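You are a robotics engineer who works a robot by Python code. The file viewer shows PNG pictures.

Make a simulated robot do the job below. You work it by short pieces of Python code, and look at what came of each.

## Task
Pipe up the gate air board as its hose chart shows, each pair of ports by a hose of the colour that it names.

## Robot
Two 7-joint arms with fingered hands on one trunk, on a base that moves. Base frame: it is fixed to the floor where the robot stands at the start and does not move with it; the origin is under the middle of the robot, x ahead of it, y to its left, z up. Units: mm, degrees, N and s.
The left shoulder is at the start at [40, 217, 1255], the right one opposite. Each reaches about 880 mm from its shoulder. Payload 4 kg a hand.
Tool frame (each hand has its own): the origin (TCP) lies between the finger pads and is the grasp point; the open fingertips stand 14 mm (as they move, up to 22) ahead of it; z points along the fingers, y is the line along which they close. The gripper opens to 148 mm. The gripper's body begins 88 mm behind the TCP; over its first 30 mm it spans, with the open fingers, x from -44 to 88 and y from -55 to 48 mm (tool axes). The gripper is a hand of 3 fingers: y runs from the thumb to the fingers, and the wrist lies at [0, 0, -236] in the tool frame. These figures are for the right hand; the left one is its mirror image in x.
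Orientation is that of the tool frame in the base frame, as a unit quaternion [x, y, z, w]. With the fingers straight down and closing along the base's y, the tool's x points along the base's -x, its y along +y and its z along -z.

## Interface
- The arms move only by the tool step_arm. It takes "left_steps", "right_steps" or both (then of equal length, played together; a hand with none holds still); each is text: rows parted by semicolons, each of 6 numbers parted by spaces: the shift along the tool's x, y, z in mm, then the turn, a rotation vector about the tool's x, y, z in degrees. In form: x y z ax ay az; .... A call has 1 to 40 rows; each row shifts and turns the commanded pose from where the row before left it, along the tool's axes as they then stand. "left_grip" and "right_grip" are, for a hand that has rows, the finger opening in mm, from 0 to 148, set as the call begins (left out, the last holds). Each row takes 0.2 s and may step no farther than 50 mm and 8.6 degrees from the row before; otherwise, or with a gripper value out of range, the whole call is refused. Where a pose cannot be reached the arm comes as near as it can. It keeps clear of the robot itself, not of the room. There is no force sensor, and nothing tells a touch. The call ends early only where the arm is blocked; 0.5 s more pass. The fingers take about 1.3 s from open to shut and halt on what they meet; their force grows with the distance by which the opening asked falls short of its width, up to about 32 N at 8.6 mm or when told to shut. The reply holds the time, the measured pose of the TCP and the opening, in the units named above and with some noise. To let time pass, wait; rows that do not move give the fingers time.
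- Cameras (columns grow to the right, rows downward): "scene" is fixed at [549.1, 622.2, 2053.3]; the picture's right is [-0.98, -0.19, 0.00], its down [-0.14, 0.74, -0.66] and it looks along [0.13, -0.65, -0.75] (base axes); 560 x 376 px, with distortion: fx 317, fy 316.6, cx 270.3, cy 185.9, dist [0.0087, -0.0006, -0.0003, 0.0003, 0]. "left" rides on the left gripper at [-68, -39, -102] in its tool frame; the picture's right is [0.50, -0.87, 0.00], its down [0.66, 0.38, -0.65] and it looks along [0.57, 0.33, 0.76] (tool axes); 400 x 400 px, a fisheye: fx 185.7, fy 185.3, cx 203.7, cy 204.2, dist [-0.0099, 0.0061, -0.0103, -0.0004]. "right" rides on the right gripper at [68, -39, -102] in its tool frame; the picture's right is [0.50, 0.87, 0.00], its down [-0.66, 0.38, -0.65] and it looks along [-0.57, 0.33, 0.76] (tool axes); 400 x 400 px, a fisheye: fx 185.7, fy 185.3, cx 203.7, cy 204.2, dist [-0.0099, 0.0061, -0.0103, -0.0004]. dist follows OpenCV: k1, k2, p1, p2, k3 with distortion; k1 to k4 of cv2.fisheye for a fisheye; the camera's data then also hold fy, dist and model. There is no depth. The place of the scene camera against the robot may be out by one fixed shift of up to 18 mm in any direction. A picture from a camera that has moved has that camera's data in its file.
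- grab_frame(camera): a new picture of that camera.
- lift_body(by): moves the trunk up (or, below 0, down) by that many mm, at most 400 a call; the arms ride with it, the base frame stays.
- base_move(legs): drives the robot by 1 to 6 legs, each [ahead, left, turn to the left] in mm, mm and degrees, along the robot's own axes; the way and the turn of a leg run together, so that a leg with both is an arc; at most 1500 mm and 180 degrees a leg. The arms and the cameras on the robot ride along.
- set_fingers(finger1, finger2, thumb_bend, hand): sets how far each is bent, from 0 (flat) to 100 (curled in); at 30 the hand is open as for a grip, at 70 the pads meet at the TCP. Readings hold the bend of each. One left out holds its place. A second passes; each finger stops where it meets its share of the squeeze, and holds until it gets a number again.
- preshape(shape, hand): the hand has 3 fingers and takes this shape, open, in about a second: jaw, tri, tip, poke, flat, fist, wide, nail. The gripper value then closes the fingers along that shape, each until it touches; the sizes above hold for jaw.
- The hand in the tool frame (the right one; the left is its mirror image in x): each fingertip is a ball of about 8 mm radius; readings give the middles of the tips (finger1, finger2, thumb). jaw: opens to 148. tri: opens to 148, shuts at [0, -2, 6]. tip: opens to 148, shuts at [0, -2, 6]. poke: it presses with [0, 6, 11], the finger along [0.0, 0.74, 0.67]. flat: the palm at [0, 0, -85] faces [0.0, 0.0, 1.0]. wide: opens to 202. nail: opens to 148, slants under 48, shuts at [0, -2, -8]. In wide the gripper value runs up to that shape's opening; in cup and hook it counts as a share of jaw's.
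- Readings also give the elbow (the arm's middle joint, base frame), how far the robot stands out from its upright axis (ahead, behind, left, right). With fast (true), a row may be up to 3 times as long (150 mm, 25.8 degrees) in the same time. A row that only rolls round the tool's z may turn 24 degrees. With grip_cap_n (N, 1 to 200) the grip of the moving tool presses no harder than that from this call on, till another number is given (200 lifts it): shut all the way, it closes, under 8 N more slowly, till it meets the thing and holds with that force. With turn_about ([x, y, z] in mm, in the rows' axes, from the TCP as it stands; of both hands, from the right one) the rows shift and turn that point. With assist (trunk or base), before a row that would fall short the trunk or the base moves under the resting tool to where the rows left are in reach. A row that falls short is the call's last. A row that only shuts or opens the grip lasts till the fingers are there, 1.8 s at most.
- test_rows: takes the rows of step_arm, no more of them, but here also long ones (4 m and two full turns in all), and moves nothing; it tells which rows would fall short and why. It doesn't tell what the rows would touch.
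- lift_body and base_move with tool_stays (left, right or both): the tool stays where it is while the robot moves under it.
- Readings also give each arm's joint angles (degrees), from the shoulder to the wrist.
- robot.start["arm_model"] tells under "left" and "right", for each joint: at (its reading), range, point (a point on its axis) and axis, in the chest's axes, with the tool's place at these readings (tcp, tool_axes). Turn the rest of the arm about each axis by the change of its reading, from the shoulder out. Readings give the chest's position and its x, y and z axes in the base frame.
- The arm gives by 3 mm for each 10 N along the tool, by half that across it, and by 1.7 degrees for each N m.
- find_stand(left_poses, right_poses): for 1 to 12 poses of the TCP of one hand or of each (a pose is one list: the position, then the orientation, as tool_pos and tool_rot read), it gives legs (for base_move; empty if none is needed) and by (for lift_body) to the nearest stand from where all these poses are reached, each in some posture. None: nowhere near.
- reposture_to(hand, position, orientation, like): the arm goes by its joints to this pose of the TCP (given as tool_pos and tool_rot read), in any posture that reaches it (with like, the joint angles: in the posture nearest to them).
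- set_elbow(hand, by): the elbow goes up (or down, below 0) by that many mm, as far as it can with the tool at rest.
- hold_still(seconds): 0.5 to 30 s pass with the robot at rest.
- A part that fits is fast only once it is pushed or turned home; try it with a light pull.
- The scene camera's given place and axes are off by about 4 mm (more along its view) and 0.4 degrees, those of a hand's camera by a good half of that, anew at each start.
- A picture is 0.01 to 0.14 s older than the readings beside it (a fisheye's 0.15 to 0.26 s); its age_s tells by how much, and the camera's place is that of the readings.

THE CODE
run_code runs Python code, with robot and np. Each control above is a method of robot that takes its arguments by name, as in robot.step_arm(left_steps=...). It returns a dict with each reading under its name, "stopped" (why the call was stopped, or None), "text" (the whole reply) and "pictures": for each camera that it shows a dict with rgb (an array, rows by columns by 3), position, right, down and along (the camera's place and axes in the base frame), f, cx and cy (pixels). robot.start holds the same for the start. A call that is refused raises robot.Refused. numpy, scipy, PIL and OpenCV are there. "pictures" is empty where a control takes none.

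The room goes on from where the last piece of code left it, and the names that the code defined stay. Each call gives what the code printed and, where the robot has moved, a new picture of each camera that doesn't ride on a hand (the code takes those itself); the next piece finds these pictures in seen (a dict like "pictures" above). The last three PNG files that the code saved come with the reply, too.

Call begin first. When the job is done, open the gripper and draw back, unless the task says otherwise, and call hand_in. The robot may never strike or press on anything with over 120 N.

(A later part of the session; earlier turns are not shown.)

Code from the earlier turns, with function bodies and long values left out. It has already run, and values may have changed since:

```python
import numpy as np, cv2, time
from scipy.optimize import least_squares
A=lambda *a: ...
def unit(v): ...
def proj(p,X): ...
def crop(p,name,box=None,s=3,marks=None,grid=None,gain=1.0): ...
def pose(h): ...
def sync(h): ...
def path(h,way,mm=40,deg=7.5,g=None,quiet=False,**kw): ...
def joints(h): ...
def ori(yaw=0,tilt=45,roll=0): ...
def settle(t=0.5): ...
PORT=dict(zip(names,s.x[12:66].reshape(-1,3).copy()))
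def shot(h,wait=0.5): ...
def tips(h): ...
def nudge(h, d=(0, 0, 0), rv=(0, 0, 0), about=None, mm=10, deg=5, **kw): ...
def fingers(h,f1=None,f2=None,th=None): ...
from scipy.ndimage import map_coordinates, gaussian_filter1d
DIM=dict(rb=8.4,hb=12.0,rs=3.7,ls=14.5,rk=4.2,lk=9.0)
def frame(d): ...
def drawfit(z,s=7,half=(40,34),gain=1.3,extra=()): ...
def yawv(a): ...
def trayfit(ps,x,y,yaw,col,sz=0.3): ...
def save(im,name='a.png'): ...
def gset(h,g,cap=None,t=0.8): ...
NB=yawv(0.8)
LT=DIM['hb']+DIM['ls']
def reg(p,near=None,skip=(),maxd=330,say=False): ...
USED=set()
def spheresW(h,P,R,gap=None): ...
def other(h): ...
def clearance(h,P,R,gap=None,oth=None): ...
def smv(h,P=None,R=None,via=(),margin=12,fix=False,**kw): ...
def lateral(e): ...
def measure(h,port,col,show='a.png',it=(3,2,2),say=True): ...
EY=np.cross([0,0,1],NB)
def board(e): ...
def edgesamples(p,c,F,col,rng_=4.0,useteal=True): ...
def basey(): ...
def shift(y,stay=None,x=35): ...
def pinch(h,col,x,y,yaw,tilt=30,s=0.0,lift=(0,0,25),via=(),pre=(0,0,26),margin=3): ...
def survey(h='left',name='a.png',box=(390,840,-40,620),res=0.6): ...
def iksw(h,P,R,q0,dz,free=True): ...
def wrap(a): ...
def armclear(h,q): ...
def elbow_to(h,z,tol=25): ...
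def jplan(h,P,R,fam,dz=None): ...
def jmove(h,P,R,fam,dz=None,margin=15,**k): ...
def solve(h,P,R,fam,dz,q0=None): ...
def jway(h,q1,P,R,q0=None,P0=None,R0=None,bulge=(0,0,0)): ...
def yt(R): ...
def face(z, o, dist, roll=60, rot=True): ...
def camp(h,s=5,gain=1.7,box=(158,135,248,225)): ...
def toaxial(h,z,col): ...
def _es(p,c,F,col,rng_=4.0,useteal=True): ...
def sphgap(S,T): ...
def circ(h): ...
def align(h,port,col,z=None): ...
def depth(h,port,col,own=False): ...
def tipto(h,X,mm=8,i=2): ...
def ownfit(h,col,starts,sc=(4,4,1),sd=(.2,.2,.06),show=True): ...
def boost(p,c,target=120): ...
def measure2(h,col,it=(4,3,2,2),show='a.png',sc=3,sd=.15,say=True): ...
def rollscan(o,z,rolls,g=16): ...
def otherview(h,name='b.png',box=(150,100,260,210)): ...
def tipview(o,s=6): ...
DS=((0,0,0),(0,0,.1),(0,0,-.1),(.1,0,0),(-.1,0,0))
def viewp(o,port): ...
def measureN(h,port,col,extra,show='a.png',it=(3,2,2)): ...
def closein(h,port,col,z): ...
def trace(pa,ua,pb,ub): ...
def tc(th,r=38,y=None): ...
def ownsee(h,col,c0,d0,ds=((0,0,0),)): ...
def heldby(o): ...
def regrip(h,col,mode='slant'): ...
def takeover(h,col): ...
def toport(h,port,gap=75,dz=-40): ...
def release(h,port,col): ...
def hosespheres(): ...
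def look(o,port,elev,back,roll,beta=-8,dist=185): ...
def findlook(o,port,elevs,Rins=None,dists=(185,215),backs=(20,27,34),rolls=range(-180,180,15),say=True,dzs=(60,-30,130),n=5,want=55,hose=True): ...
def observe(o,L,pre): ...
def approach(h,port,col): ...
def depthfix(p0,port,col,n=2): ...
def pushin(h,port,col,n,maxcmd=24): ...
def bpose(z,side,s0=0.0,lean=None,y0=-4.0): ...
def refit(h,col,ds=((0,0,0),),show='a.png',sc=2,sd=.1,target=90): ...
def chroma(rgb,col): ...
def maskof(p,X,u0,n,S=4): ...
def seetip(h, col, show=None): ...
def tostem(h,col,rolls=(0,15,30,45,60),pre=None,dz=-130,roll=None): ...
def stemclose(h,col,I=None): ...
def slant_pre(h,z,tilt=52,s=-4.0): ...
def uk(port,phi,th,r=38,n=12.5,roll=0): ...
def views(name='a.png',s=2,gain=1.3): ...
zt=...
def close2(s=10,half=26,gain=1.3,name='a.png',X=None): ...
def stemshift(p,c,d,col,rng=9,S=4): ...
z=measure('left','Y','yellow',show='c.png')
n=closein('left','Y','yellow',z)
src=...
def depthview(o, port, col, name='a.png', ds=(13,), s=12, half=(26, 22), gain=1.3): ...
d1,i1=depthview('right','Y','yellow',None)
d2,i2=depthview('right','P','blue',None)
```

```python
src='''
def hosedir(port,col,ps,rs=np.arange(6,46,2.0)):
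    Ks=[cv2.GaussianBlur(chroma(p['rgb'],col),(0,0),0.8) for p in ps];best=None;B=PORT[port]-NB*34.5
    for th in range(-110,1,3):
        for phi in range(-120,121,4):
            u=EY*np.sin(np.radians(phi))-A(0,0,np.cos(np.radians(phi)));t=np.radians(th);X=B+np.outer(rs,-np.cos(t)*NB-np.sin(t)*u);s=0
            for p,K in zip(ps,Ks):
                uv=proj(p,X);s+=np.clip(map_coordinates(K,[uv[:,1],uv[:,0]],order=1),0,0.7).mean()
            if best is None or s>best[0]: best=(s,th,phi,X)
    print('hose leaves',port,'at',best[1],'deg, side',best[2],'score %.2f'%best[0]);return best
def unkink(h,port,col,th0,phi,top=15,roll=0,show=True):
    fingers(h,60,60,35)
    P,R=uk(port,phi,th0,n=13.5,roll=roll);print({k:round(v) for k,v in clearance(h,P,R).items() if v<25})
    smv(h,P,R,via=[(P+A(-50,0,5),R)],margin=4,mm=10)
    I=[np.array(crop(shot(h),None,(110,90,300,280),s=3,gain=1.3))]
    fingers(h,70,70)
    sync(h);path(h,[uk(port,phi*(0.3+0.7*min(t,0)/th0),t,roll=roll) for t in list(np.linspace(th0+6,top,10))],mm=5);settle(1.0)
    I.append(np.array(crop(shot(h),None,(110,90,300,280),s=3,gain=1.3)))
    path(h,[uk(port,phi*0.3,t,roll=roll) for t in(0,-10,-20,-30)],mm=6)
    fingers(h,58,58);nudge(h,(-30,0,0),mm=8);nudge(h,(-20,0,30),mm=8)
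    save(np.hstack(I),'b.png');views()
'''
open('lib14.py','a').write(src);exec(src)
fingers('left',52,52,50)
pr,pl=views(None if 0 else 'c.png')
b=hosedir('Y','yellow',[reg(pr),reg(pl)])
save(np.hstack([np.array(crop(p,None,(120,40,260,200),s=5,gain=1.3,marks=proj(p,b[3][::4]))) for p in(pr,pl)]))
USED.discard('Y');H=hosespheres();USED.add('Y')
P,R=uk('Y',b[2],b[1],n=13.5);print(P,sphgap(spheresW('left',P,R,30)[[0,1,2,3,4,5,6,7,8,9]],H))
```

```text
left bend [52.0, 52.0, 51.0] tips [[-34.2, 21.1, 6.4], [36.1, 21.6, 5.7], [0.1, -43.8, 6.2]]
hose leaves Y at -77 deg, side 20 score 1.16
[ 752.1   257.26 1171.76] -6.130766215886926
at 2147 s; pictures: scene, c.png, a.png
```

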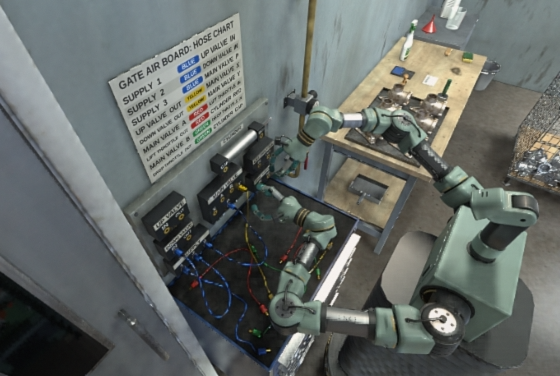

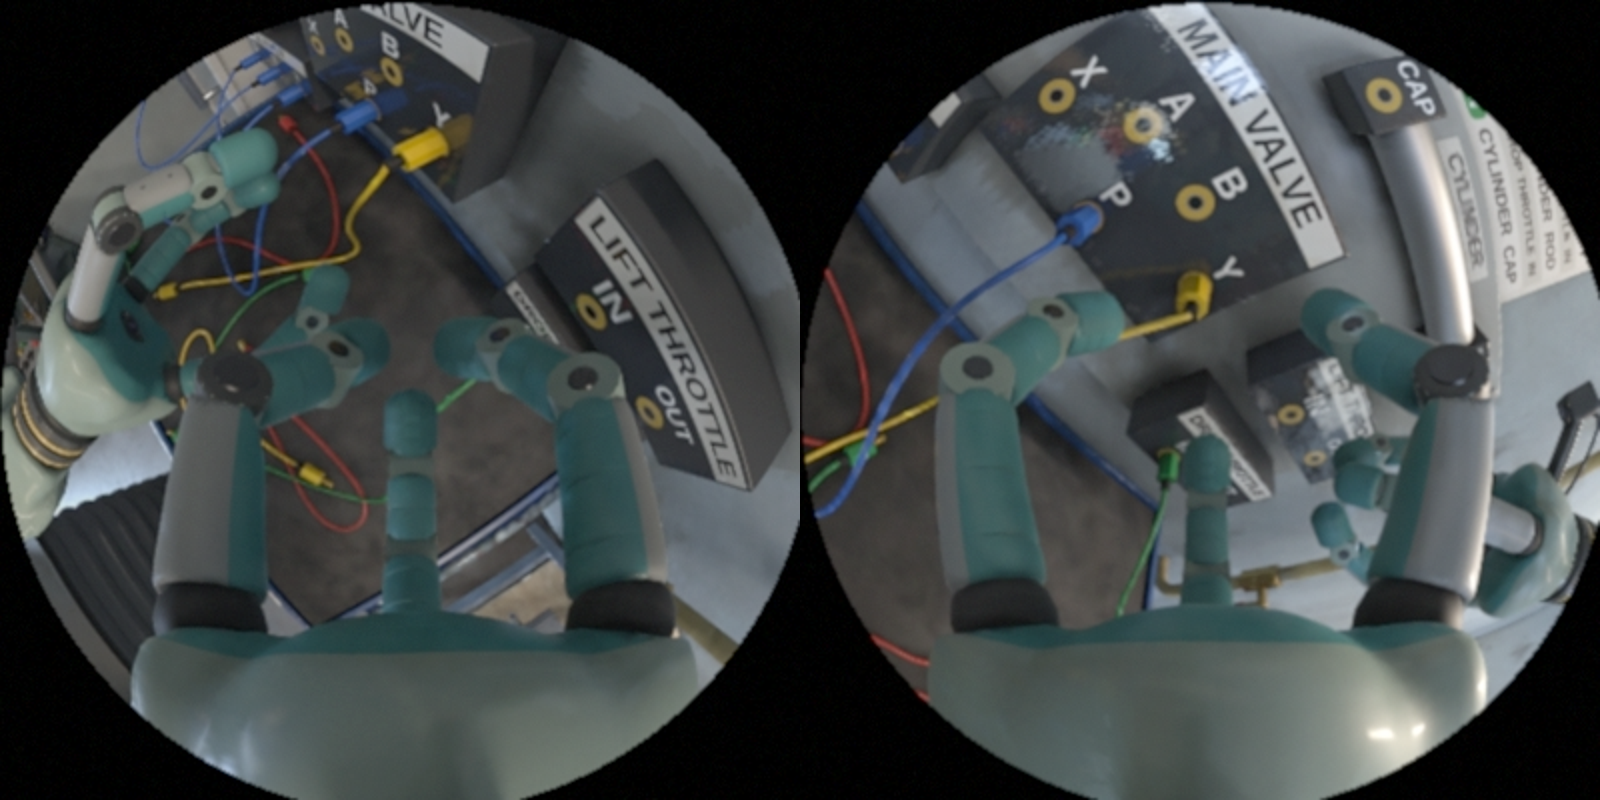

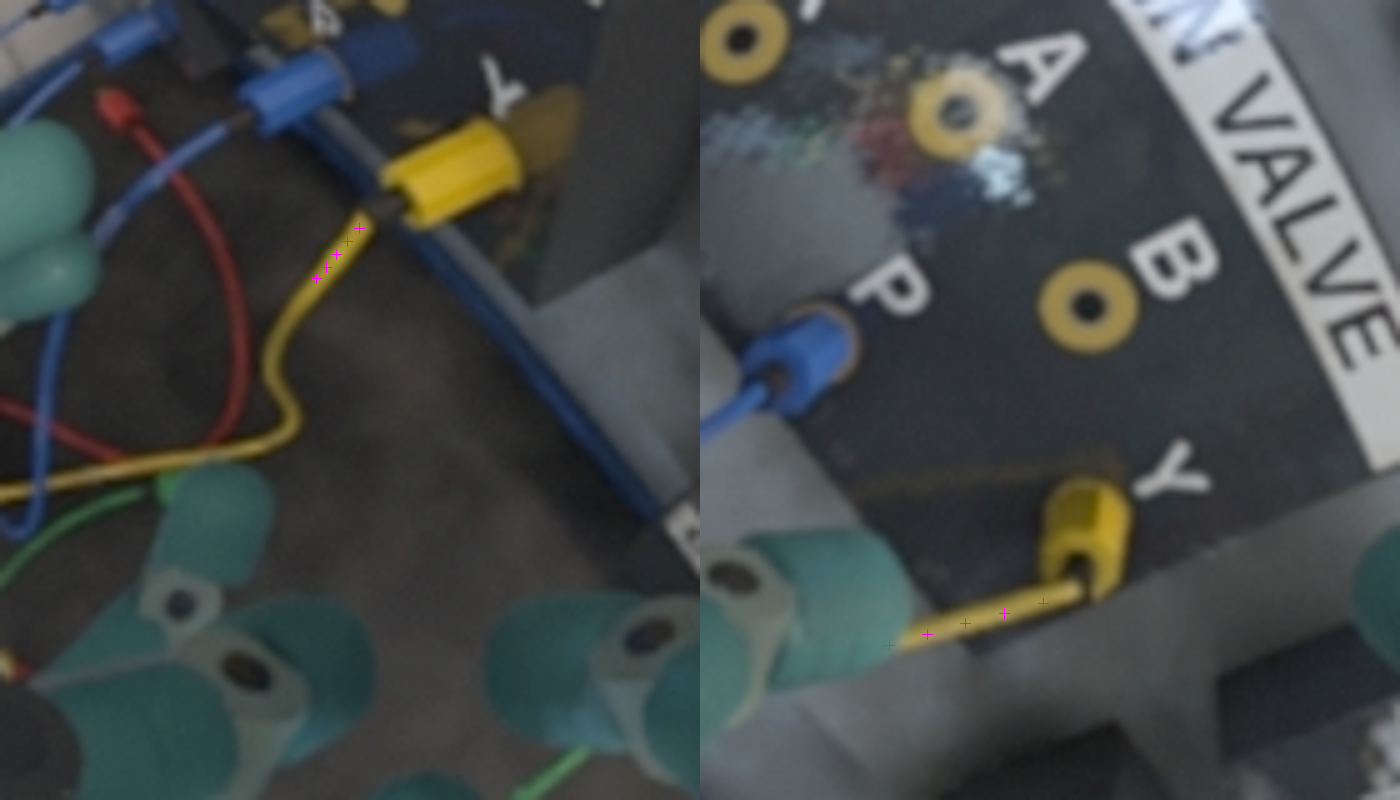

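```python
unkink('left','Y','yellow',-77,20,roll=-10)
d1,i1=depthview('right','Y','yellow',None)
```

```text
left bend [60.0, 60.0, 37.0] tips [[-23.2, 13.8, 6.4], [23.0, 14.0, 5.9], [0.4, -74.2, 6.0]]
{'main': 18}
left at [ 753.59  257.8  1172.4 ] err [ 1.49 -0.19  0.71] [ 0.08 -0.04  0.04] gap 76.3 q [ 78.  29. -85. 102.  17. -87. -56.]
left bend [69.0, 69.0, 37.0] tips [[-8.4, 4.1, 5.6], [8.2, 4.3, 6.5], [-0.8, -75.2, 6.3]]
left at [ 707.97  243.38 1207.8 ] err [ 0.23 -0.52  0.69] [-0.01  0.11 -0.02] gap 64.8
left at [ 720.25  246.71 1178.6 ] err [-0.73 -0.26 -1.08] [-0.04 -0.08 -0.07] gap 64.8
left bend [57.0, 57.0, 37.0] tips [[-28.4, 16.0, 5.9], [28.2, 16.1, 6.3], [-0.8, -75.2, 6.3]]
Y depth [13.36  0.13 -0.  ] n 51 regs 3
at 2165 s; pictures: scene, b.png, a.png
```

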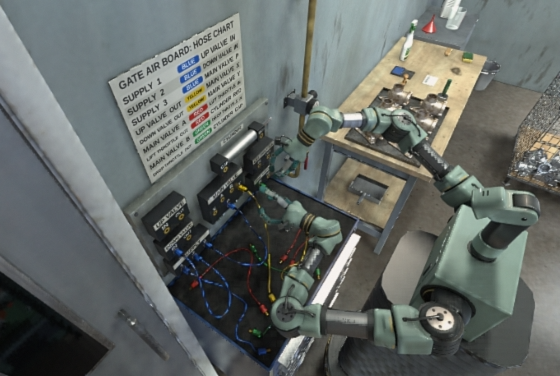

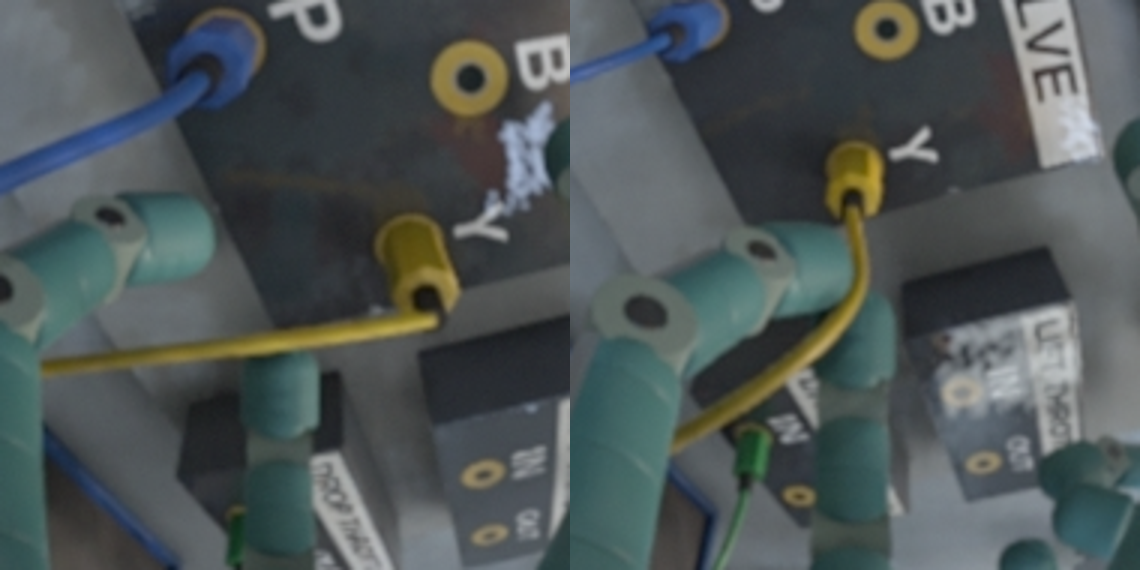

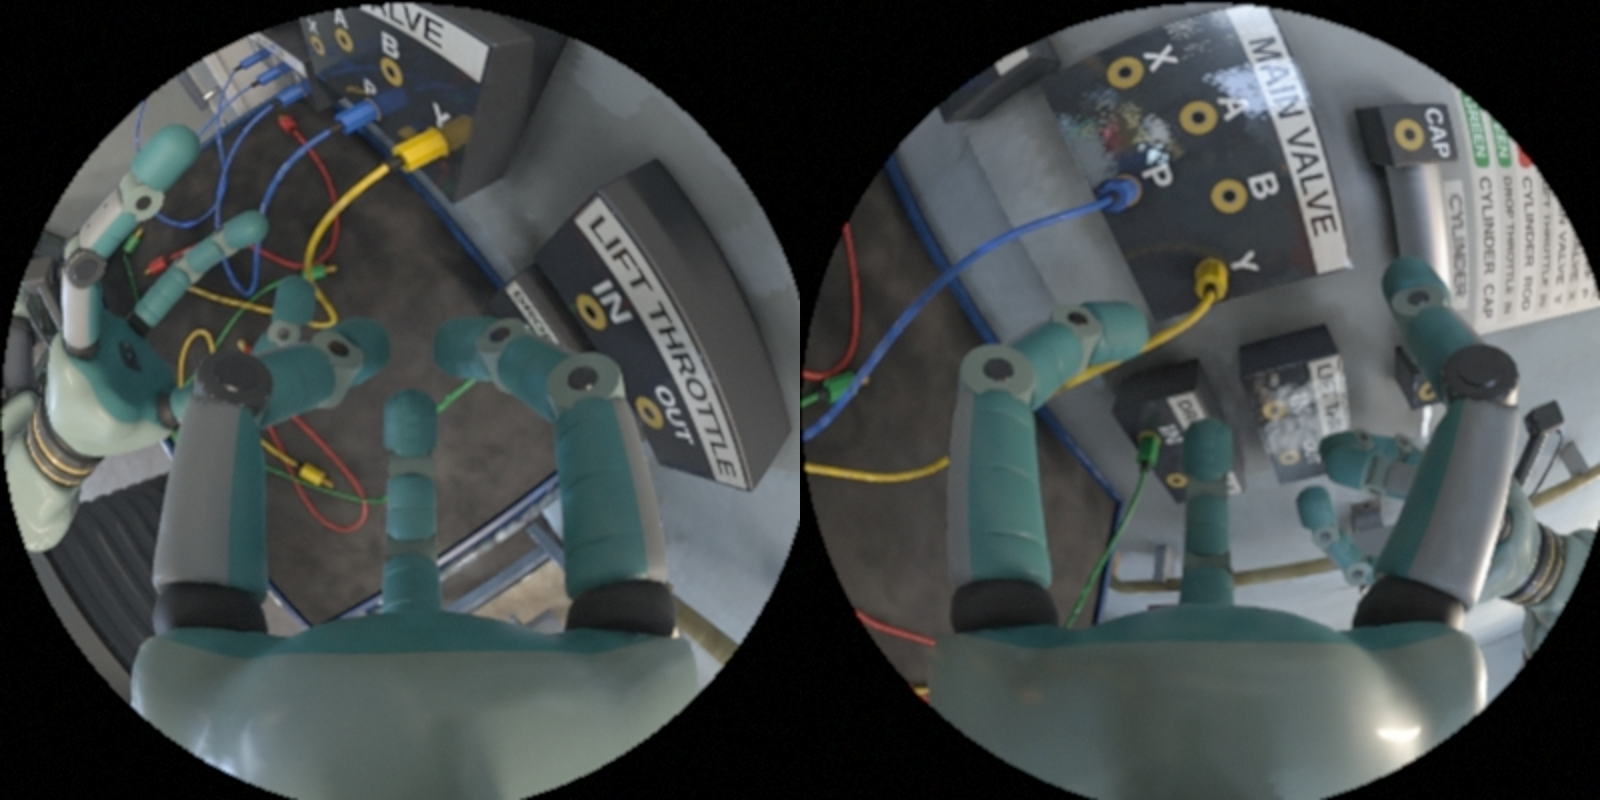

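```python
src='''
def backoff(h,yo=None,zo=1280):
    # h inserted, the other one watched
    o=other(h);sg=1 if o=='left' else -1;P,R=pose(o)
    smv(o,A(540,basey()+sg*150 if yo is None else yo,max(zo,P[2]+20)),R,via=[(P+A(-40,sg*25,20),R)])
    nudge(h,(-45,0,25),mm=15);gset(h,40,t=0.5);P=pose(h)[0]
    jmove(h,A(540,basey()-sg*150,max(1240,P[2])),ori(sg*60,35),1,-20)
'''
open('lib14.py','a').write(src);exec(src)
backoff('left')
shift(470)
gset('right',148,t=0.6)
print(pose('right')[0],pose('left')[0])
survey('right')
pr,pl=views('b.png')
```

```text
right at [ 538.68    1.39 1281.  ] err [-1.32  0.91  1.  ] [-0.1   0.12 -0.23] gap 18.7 q [124.  50. -97. 108. -87.  75. -77.]
q [  73.   29.  -72.  131.   37. -124.  -54.] -> [  82.   41.  -40.  107. -129.  124.  -38.] box [ 540.  250. 1234.] [ 622.  300. 1240.] hand clr {} arm clr {}
left at [ 540.93  299.05 1240.7 ] err [ 0.93 -1.43  0.7 ] [-0.01  0.07  0.37] gap 39.6 q [ 122.   51. -101.  108.  -86.   74.  -24.]
elbow [ 291.79  632.82 1384.2 ]
base [ 36.08 471.42   0.  ] -23.3
[ 540.87  331.04 1281.2 ] [ 538.55  626.41 1240.1 ]
at 2183 s; pictures: scene, a.png, b.png
```

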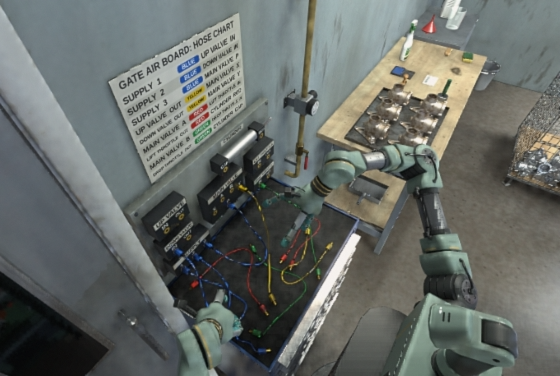

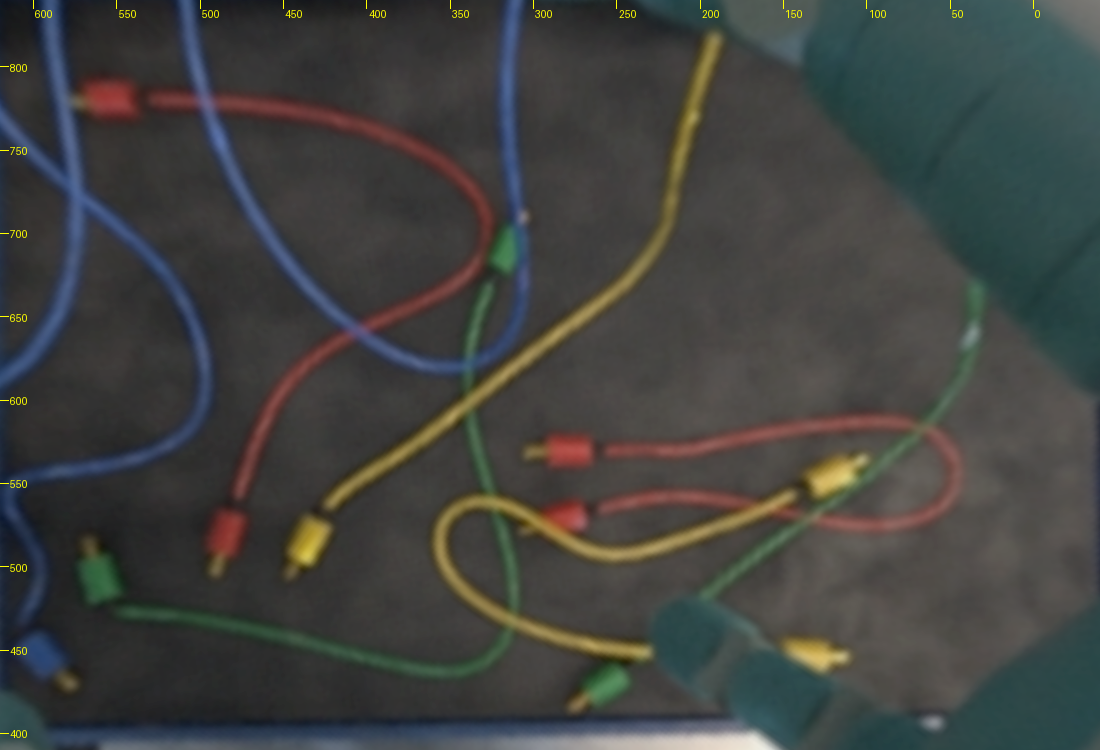

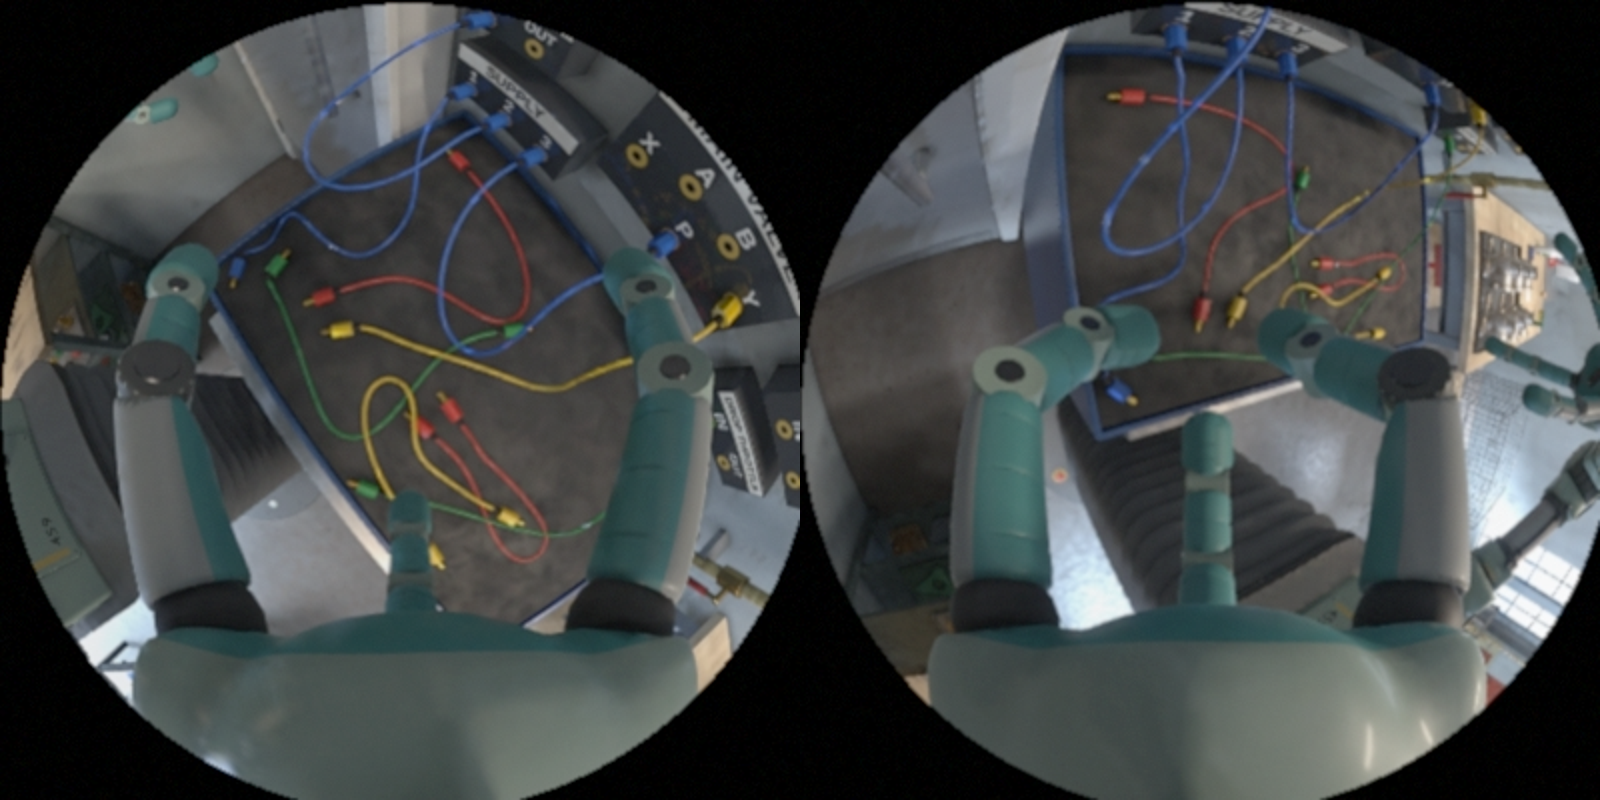

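```python
LOOP=A([[752,312,1177,6],[715,318,1160,6],[680,330,1120,6],[645,345,1070,6],[620,365,1035,6],[615,385,1028,6],[640,420,1040,6],[690,445,1080,6]],float)
zt=trayfit([pr],517,434,150,'yellow');save(drawfit(zt))
for yaw in(135,150):
  for t in(35,42,50):
    P,R=slant_pre('right',dict(c=zt['c'],d=yawv(yaw)),t,-4)
    for dy in(0,110):
      for dz in(-40,60,140):
        q,m,E=solve('right',P-A(0,dy,0),R,1,dz,joints('right'))
        if q is not None and m>5: print(yaw,t,'dy',dy,'dz',dz,q.round(),round(m),'loop %.0f'%sphgap(spheresW('right',P,R,28),LOOP))
```

```text
Traceback (most recent call last):
  File "code266", line 1, in <module>
    LOOP=A([[752,312,1177,6],[715,318,1160,6],[680,330,1120,6],[645,345,1070,6],[620,365,1035,6],[615,385,1028,6],[640,420,1040,6],[690,445,1080,6]],float)
ValueError: setting an array element with a sequence. The requested array has an inhomogeneous shape after 1 dimensions. The detected shape was (2,) + inhomogeneous part.
at 2183 s; pictures: none, as the robot has not moved
```

```python
LOOP=np.array([[752,312,1177,6],[715,318,1160,6],[680,330,1120,6],[645,345,1070,6],[620,365,1035,6],[615,385,1028,6],[640,420,1040,6],[690,445,1080,6]],float)
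zt=trayfit([pr],517,434,150,'yellow');save(drawfit(zt))
for yaw in(135,150):
  for t in(35,42,50):
    P,R=slant_pre('right',dict(c=zt['c'],d=yawv(yaw)),t,-4)
    for dy in(0,110):
      for dz in(-40,60,140):
        q,m,E=solve('right',P-A(0,dy,0),R,1,dz,joints('right'))
        if q is not None and m>5: print(yaw,t,'dy',dy,'dz',dz,q.round(),round(m),'loop %.0f'%sphgap(spheresW('right',P,R,28),LOOP))
```

```text
plug [517.16 432.92 968.59] yaw 150.7 [(22, 9)] rms 0.39
135 35 dy 0 dz -40 [  84.   23.  -95.   75.  -86.   94. -117.] 46 loop 8
135 35 dy 0 dz 60 [ 103.   15. -134.   75.  -43.   72. -130.] 13 loop 8
135 35 dy 110 dz -40 [  83.   36.  -94.   77.  -90.  102. -129.] 43 loop 8
135 35 dy 110 dz 60 [ 104.   27. -136.   77.  -49.   79. -139.] 11 loop 8
135 42 dy 0 dz -40 [  84.   23. -100.   69.  -76.   95. -126.] 46 loop -4
135 42 dy 110 dz -40 [  84.   34.  -98.   70.  -82.  104. -138.] 34 loop -4
135 50 dy 0 dz -40 [  85.   21. -107.   61.  -64.   98. -137.] 35 loop -19
135 50 dy 110 dz -40 [  84.   31. -106.   61.  -72.  109. -149.] 23 loop -19
150 35 dy 0 dz -40 [  84.   17.  -96.   66.  -92.  108. -138.] 34 loop 2
150 35 dy 0 dz 60 [ 103.    7. -140.   66.  -42.   85. -151.] 7 loop 2
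150 35 dy 110 dz -40 [  84.   30.  -94.   70.  -98.  114. -149.] 23 loop 2
150 35 dy 110 dz 60 [ 104.   20. -140.   70.  -52.   90. -157.] 7 loop 2
150 42 dy 0 dz -40 [  85.   15. -101.   57.  -84.  111. -148.] 24 loop -12
150 42 dy 110 dz -40 [  84.   27.  -99.   61.  -92.  119. -158.] 14 loop -12
150 50 dy 0 dz -40 [  86.   10. -113.   45.  -73.  118. -162.] 10 loop -42
at 2183 s; pictures: a.png
```

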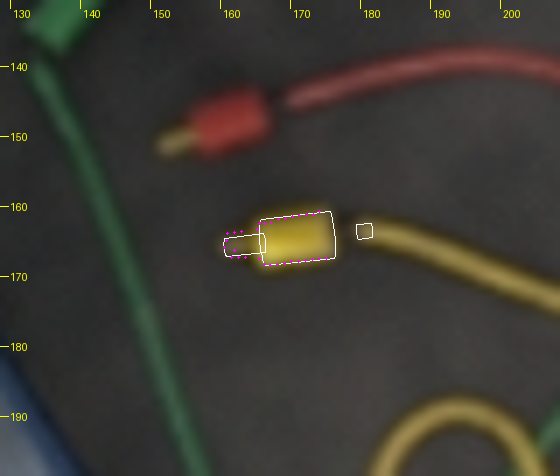

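```python
OPT['sbias']=-6;OPT['nohose']=True
gset('right',44,cap=12,t=0.5)
P,R=slant_pre('right',zt,40,-3)
jmove('right',P+A(-15,0,95),R,1,-30)
elbow_to('right',1220)
z=pinch('right','yellow',517.2,432.9,150.7,tilt=40,s=-3,lift=(0,0,25))
OPT['sbias']=0
```

```text
q [124.  50. -97. 108. -87.  75. -77.] -> [  84.   21.  -79.   73.  -99.  121. -130.] box [ 503.  348. 1074.] [ 535.  433. 1247.] hand clr {} arm clr {}
right at [ 503.43  430.87 1074.3 ] err [ 0.19 -1.67  0.38] [-0.05 -0.01  0.05] gap 43.0 q [  98.   21. -105.   74.  -71.  102. -131.]
elbow [ 424.07  147.68 1300.3 ]
right at [ 516.7   430.38 1005.3 ] err [-1.57 -2.14  0.38] [-0.2   0.    0.13] gap 43.0 q [  78.   20.  -79.   68. -104.  119. -135.]
plug [518.1  432.18 968.48] yaw 150.3 [(52, 27)] rms 0.34
down [ 0.72 -0.37  0.28] [ 17.1   9.    6.4 -14.7   9.2   6.1   0.  -19.3   6.3]
closed [ 13.1   5.8   5.8 -14.    5.7   6.2   0.  -12.4   4.2] [66.0, 66.0, 67.0]
held [ 13.8   5.1   5.9 -14.1   4.9   6.1  -0.1 -15.1   5.7] [-0.54  3.85  8.15] [-0.11 -0.76  0.64]
at 2213 s; pictures: scene, a.png
```

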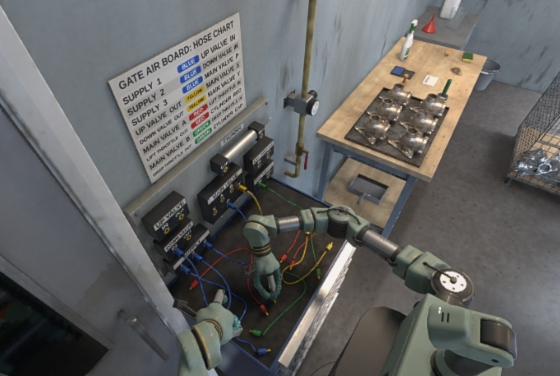

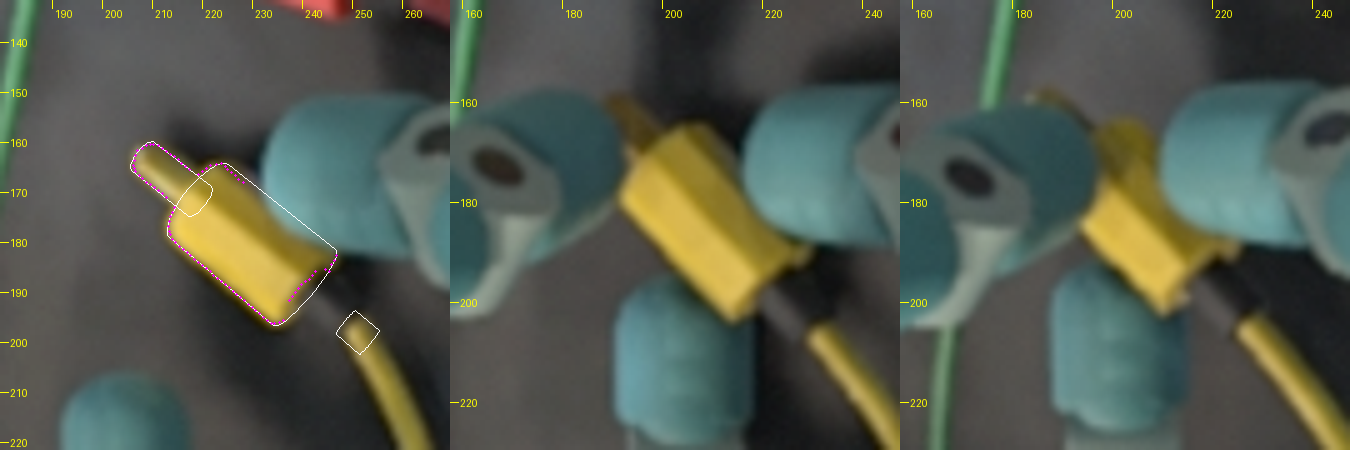

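```python
OPT['nohose']=False
smv('right',A(515,435,1060),ori(130,40),mm=15)
smv('right',A(530,470,1120),ori(88,44),via=[(A(520,450,1100),ori(108,42))],mm=20)
P,R=pose('left');smv('left',A(500,650,1240),R)
shift(540,stay='right')
elbow_to('right',1220)
pr,pl=views('b.png')
P,R=pose('right');print(P,tips('right').ravel())
c,d,z=ownsee('right','yellow',P+R.apply([0,4,11]),R.apply(unit([-0.03,-.76,.65])),DS)
save(drawfit(z));print(d)
```

```text
right at [ 516.62  435.13 1061.3 ] err [1.62 0.13 1.3 ] [ 0.05  0.02 -0.19] gap 8.8 q [  76.   25.  -68.   80. -104.  114. -111.]
right at [ 528.94  470.49 1119.1 ] err [-1.06  0.49 -0.9 ] [ 0.06 -0.12  0.33] gap 8.8 q [  68.   29.  -51.  105. -117.   96.  -49.]
left at [ 500.64  647.43 1240.9 ] err [ 0.64 -2.57  0.9 ] [0. 0. 0.] gap 39.6 q [ 124.   57. -100.  116.  -86.   76.  -22.]
base [ 37.99 538.     0.  ] -22.9
[ 529.7   470.49 1119.3 ] [ 13.8   5.1   5.9 -14.1   4.9   6.1  -0.1 -15.1   5.7]
own view: plug at [-0.47  1.99 10.94] [ 0.01 -0.79  0.61] moved [0.06 2.22 0.96] size says -1.1 farther [(32, 10)] rms 0.38
[0.04 0.99 0.11]
at 2222 s; pictures: scene, b.png, a.png
```

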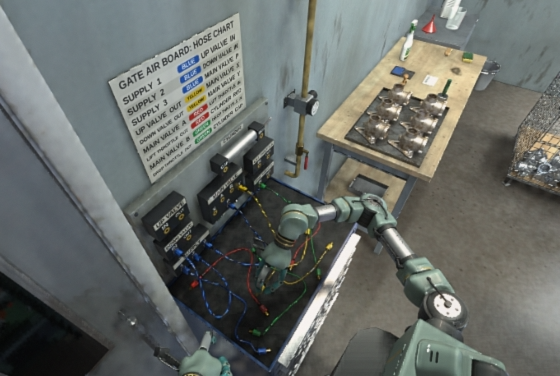

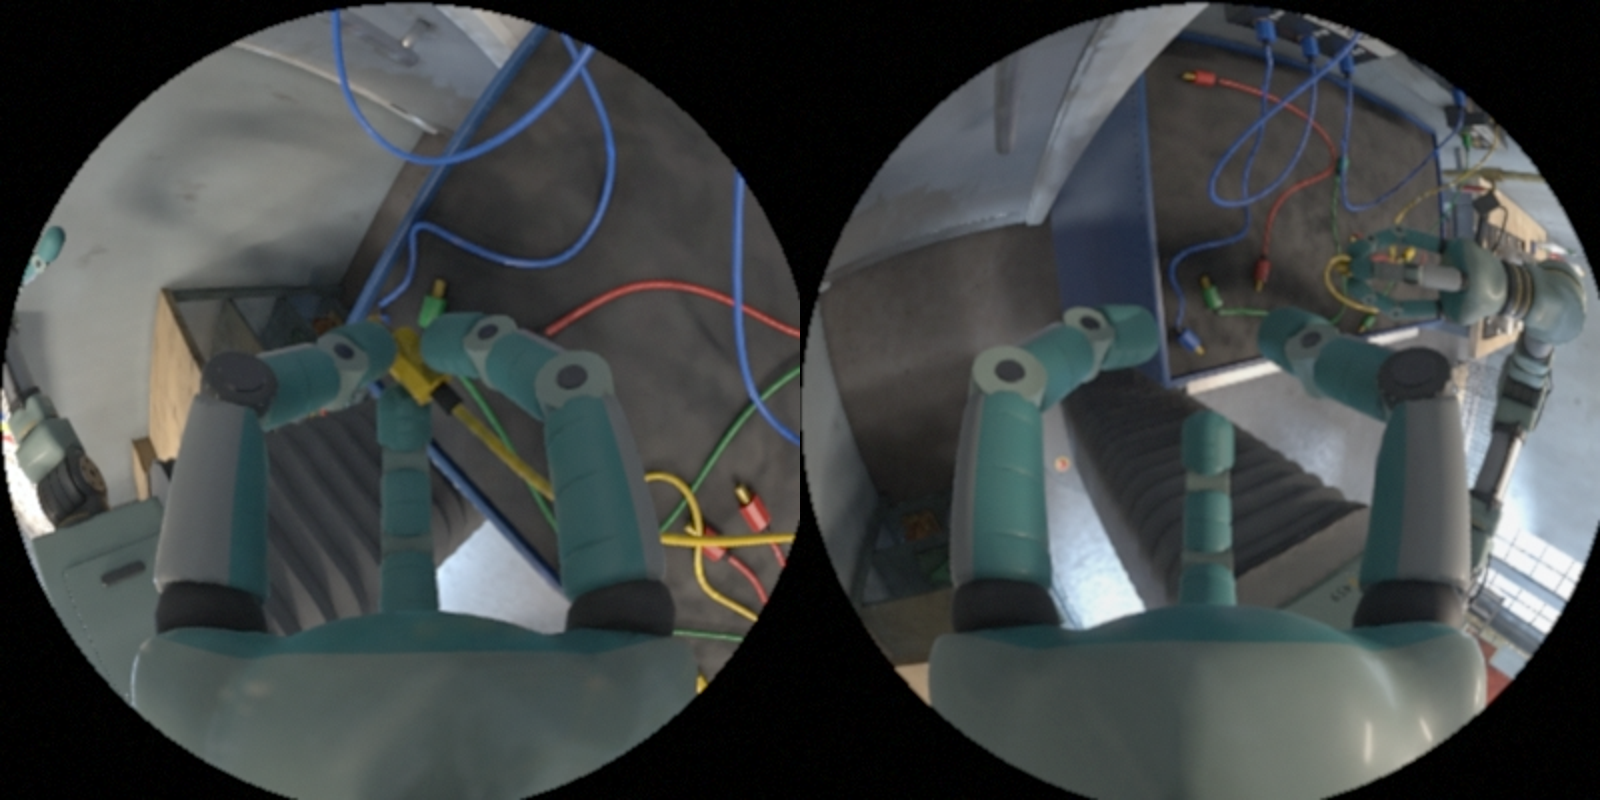

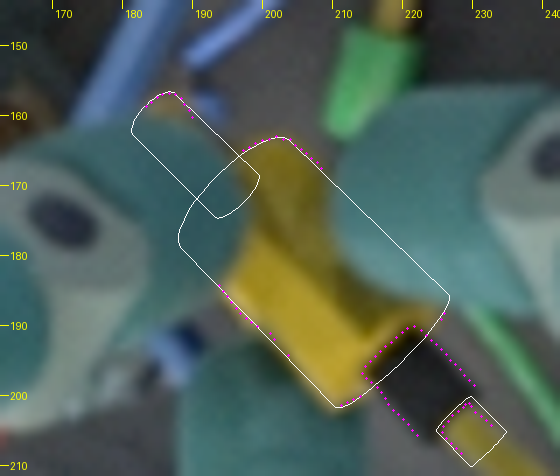

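```python
smv('right',A(530,490,1120),ori(88,39),mm=20)
gset('left',19)
tostem('right','yellow',pre=A(490,basey()+170,1190))
```

```text
right at [ 530.74  492.6  1120.1 ] err [0.74 2.6  0.1 ] [ 0.08 -0.09 -0.36] gap 8.8 q [ 85.  40. -73. 104. -98.  81. -48.]
in hand [-0.34  1.98 10.83] [ 0.03 -0.79  0.61] [(32, 12)] world d [0.07 1.   0.02]
rolls {0: -7.7, 15: -6.7, 30: -4.3, 45: -1.1, 60: 2.4} -> 60
left at [ 490.78  709.27 1190.9 ] err [0.78 1.26 0.9 ] [0. 0. 0.] gap 18.6 q [ 120.   59. -101.  122.  -91.   70.  -15.]
q [ 120.   59. -101.  122.  -91.   70.  -15.] -> [  59.   46.  -65.   93.  -41.   62. -162.] box [ 493.  607. 1122.] [ 523.  702. 1186.] hand clr {} arm clr {}
left at [ 522.27  607.31 1122.1 ] err [-0.65  0.41 -0.34] [-0.04 -0.09 -0.06] gap 18.6 q [  58.   47.  -64.   95.  -41.   61. -162.]
elbow [ 310.39 1005.26 1128.9 ]
left at [ 534.71  564.54 1113.5 ] err [-0.31 -2.47  1.99] [-0.02 -0.01 -0.14] gap 18.6 q [  59.   41.  -66.   92.  -43.   58. -160.]
tip in other [ 2.95  1.22 43.63] shifts [ 1.5  -1.25] [-0.75  0.5 ] scores 0.18 0.30 off [ 0.67 -0.26]
tip in other [-1.06  0.7  23.13] shifts [ 2.5 -1. ] [-1.75  2.75] scores 0.17 0.41 off [-0.23  1.1 ]
tip in other [ 0.53 -0.94  8.25] shifts [ 1.   -0.25] [1. 0.] scores 0.15 0.39 off [ 1.58 -0.5 ]
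tip in other [-0.12 -0.21  1.27] shifts [ 1.75 -0.25] [1.  1.5] scores 0.14 0.33 off [1.67 0.27]
stem grip [-9.1  6.   7.1  8.2  4.1  5.  -0.3 -8.1  5.6] radius 9.5 e [ 1.14 -0.21  0.14]
at 2242 s; pictures: scene, a.png
```

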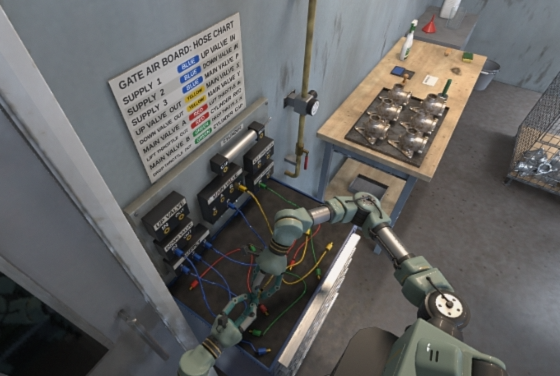

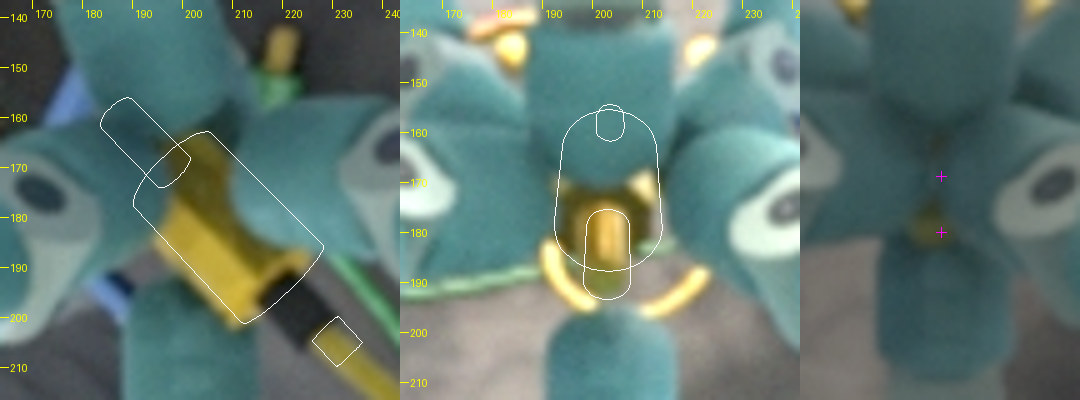

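```python
z=regrip('right','yellow','slant')
p=shot('right');crop(p,'b.png',(100,100,320,320),s=3,gain=1.4)
```

```text
own view: plug at [-1.35  3.79  8.53] [ 0.12 -0.79  0.6 ] moved [-3.76 -2.13  1.33] size says 1.5 farther [(57, 0)] rms 0.35
right at [ 529.31  482.52 1118.  ] err [ 1.19 -1.83 -0.65] [-0.2   0.15  0.03] gap 22.7 q [ 57.  43. -46. 108. -95.  72. -54.]
right at [ 526.58  479.49 1110.2 ] err [-0.23 -0.41  0.14] [-0.04  0.13 -0.09] gap 33.1 q [ 31.  37. -27. 106. -76.  58. -76.]
own view: plug at [ 0.81  2.58 15.19] [ 0.06 -0.08  1.  ] moved [ 0.81 -0.5  -2.71] size says 4.2 farther [(27, 0)] rms 0.31
own view: plug at [-0.99  1.03  8.95] [0.   0.01 1.  ] moved [-0.73 -0.48 -0.88] size says 4.8 farther [(18, 0)] rms 0.34
own view: plug at [ 0.62 -1.07  6.8 ] [-0.    0.01  1.  ] moved [0.21 0.33 1.01] size says 6.3 farther [(27, 0)] rms 0.31
at 2254 s; pictures: scene, a.png, b.png
```

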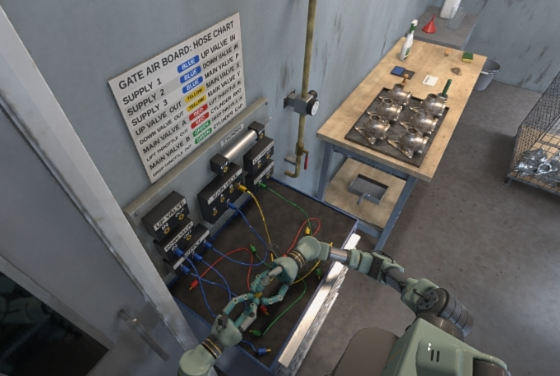

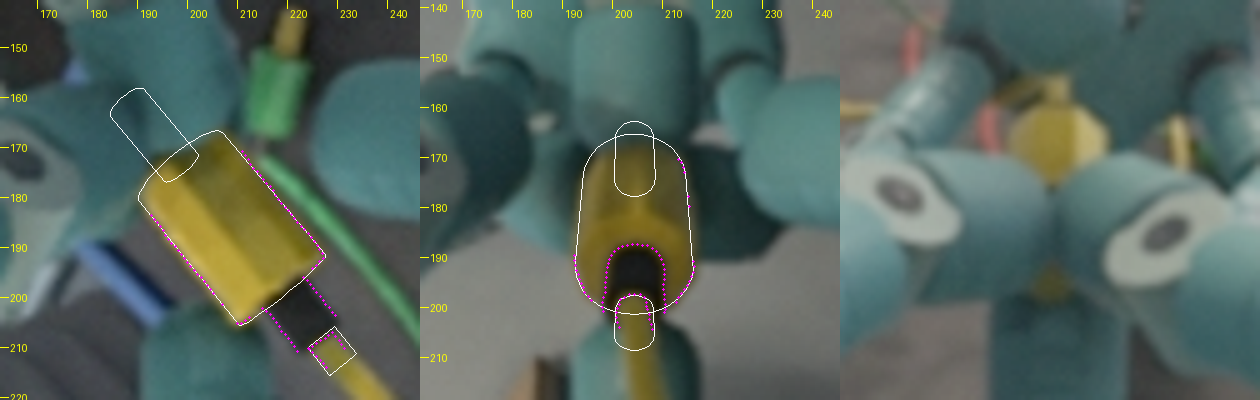

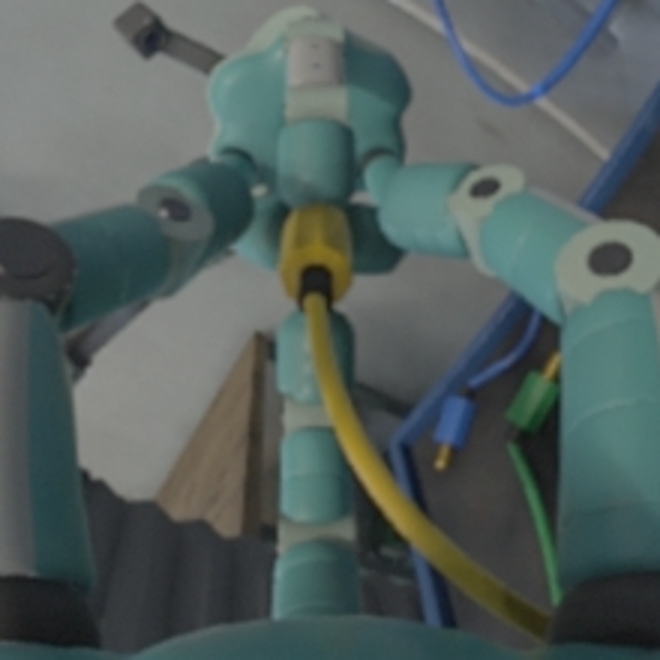

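```python
save(takeover('right','yellow'))
P,R=pose('left');smv('left',P+A(-35,90,90),R)
toport('right','DNO')
Ls=findlook('left','DNO',(45,60,75))
p=shot('right');crop(p,'b.png',s=2,gain=1.3)
```

```text
closed [ 11.9   7.2   4.7 -11.8   7.7   5.4   0.1 -11.5   5.8] radius 13.2 [-0.07  1.68]
left at [ 499.17  656.92 1195.7 ] err [-0.07 -1.23 -0.9 ] [ 0.05 -0.11  0.1 ] gap 30.3 q [  64.   56.  -62.  101.  -38.   64. -156.]
q [  79.   52. -106.  106.   24.   38. -152.] -> [  83.   22.  -89.  115.   33. -113.  -54.] box [ 537.  489. 1113.] [ 675.  502. 1215.] hand clr {} arm clr {}
right at [ 675.07  499.78 1213.9 ] err [-0.15 -2.38 -1.39] [0.   0.05 0.06] gap 8.5 q [  63.   16.  -62.  116.   20. -108.  -83.]
elbow [ 398.17  246.5  1106.1 ]
(60, 27, -75, -8, 215) clr 42 hose 137 dz 130 [ 109.    7.  -71.   54. -111.   87.   55.] m 30 [ 698.  477. 1353.] [-52.  45. -81.]
(60, 27, -90, -8, 215) clr 32 hose 142 dz 130 [ 109.    4.  -67.   47. -115.   88.   65.] m 27 [ 720.  483. 1362.] [-49.  47. -94.]
(75, 20, 60, -8, 215) clr 30 hose 83 dz 130 [ 109.    9.  -72.   55. -135.  127.  -91.] m 29 [ 652.  580. 1290.] [-35.  17.  60.]
(45, 27, -90, -8, 215) clr 36 hose 125 dz 60 [  97.   15.  -53.   67. -117.   83.   62.] m 38 [ 700.  514. 1356.] [-58.  58. -93.]
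(45, 27, 45, -8, 215) clr 32 hose 48 dz 60 [ 100.   35.  -79.   87. -102.   75.  -66.] m 57 [ 654.  612. 1225.] [-56.  43.  43.]
at 2272 s; pictures: scene, a.png, b.png
```

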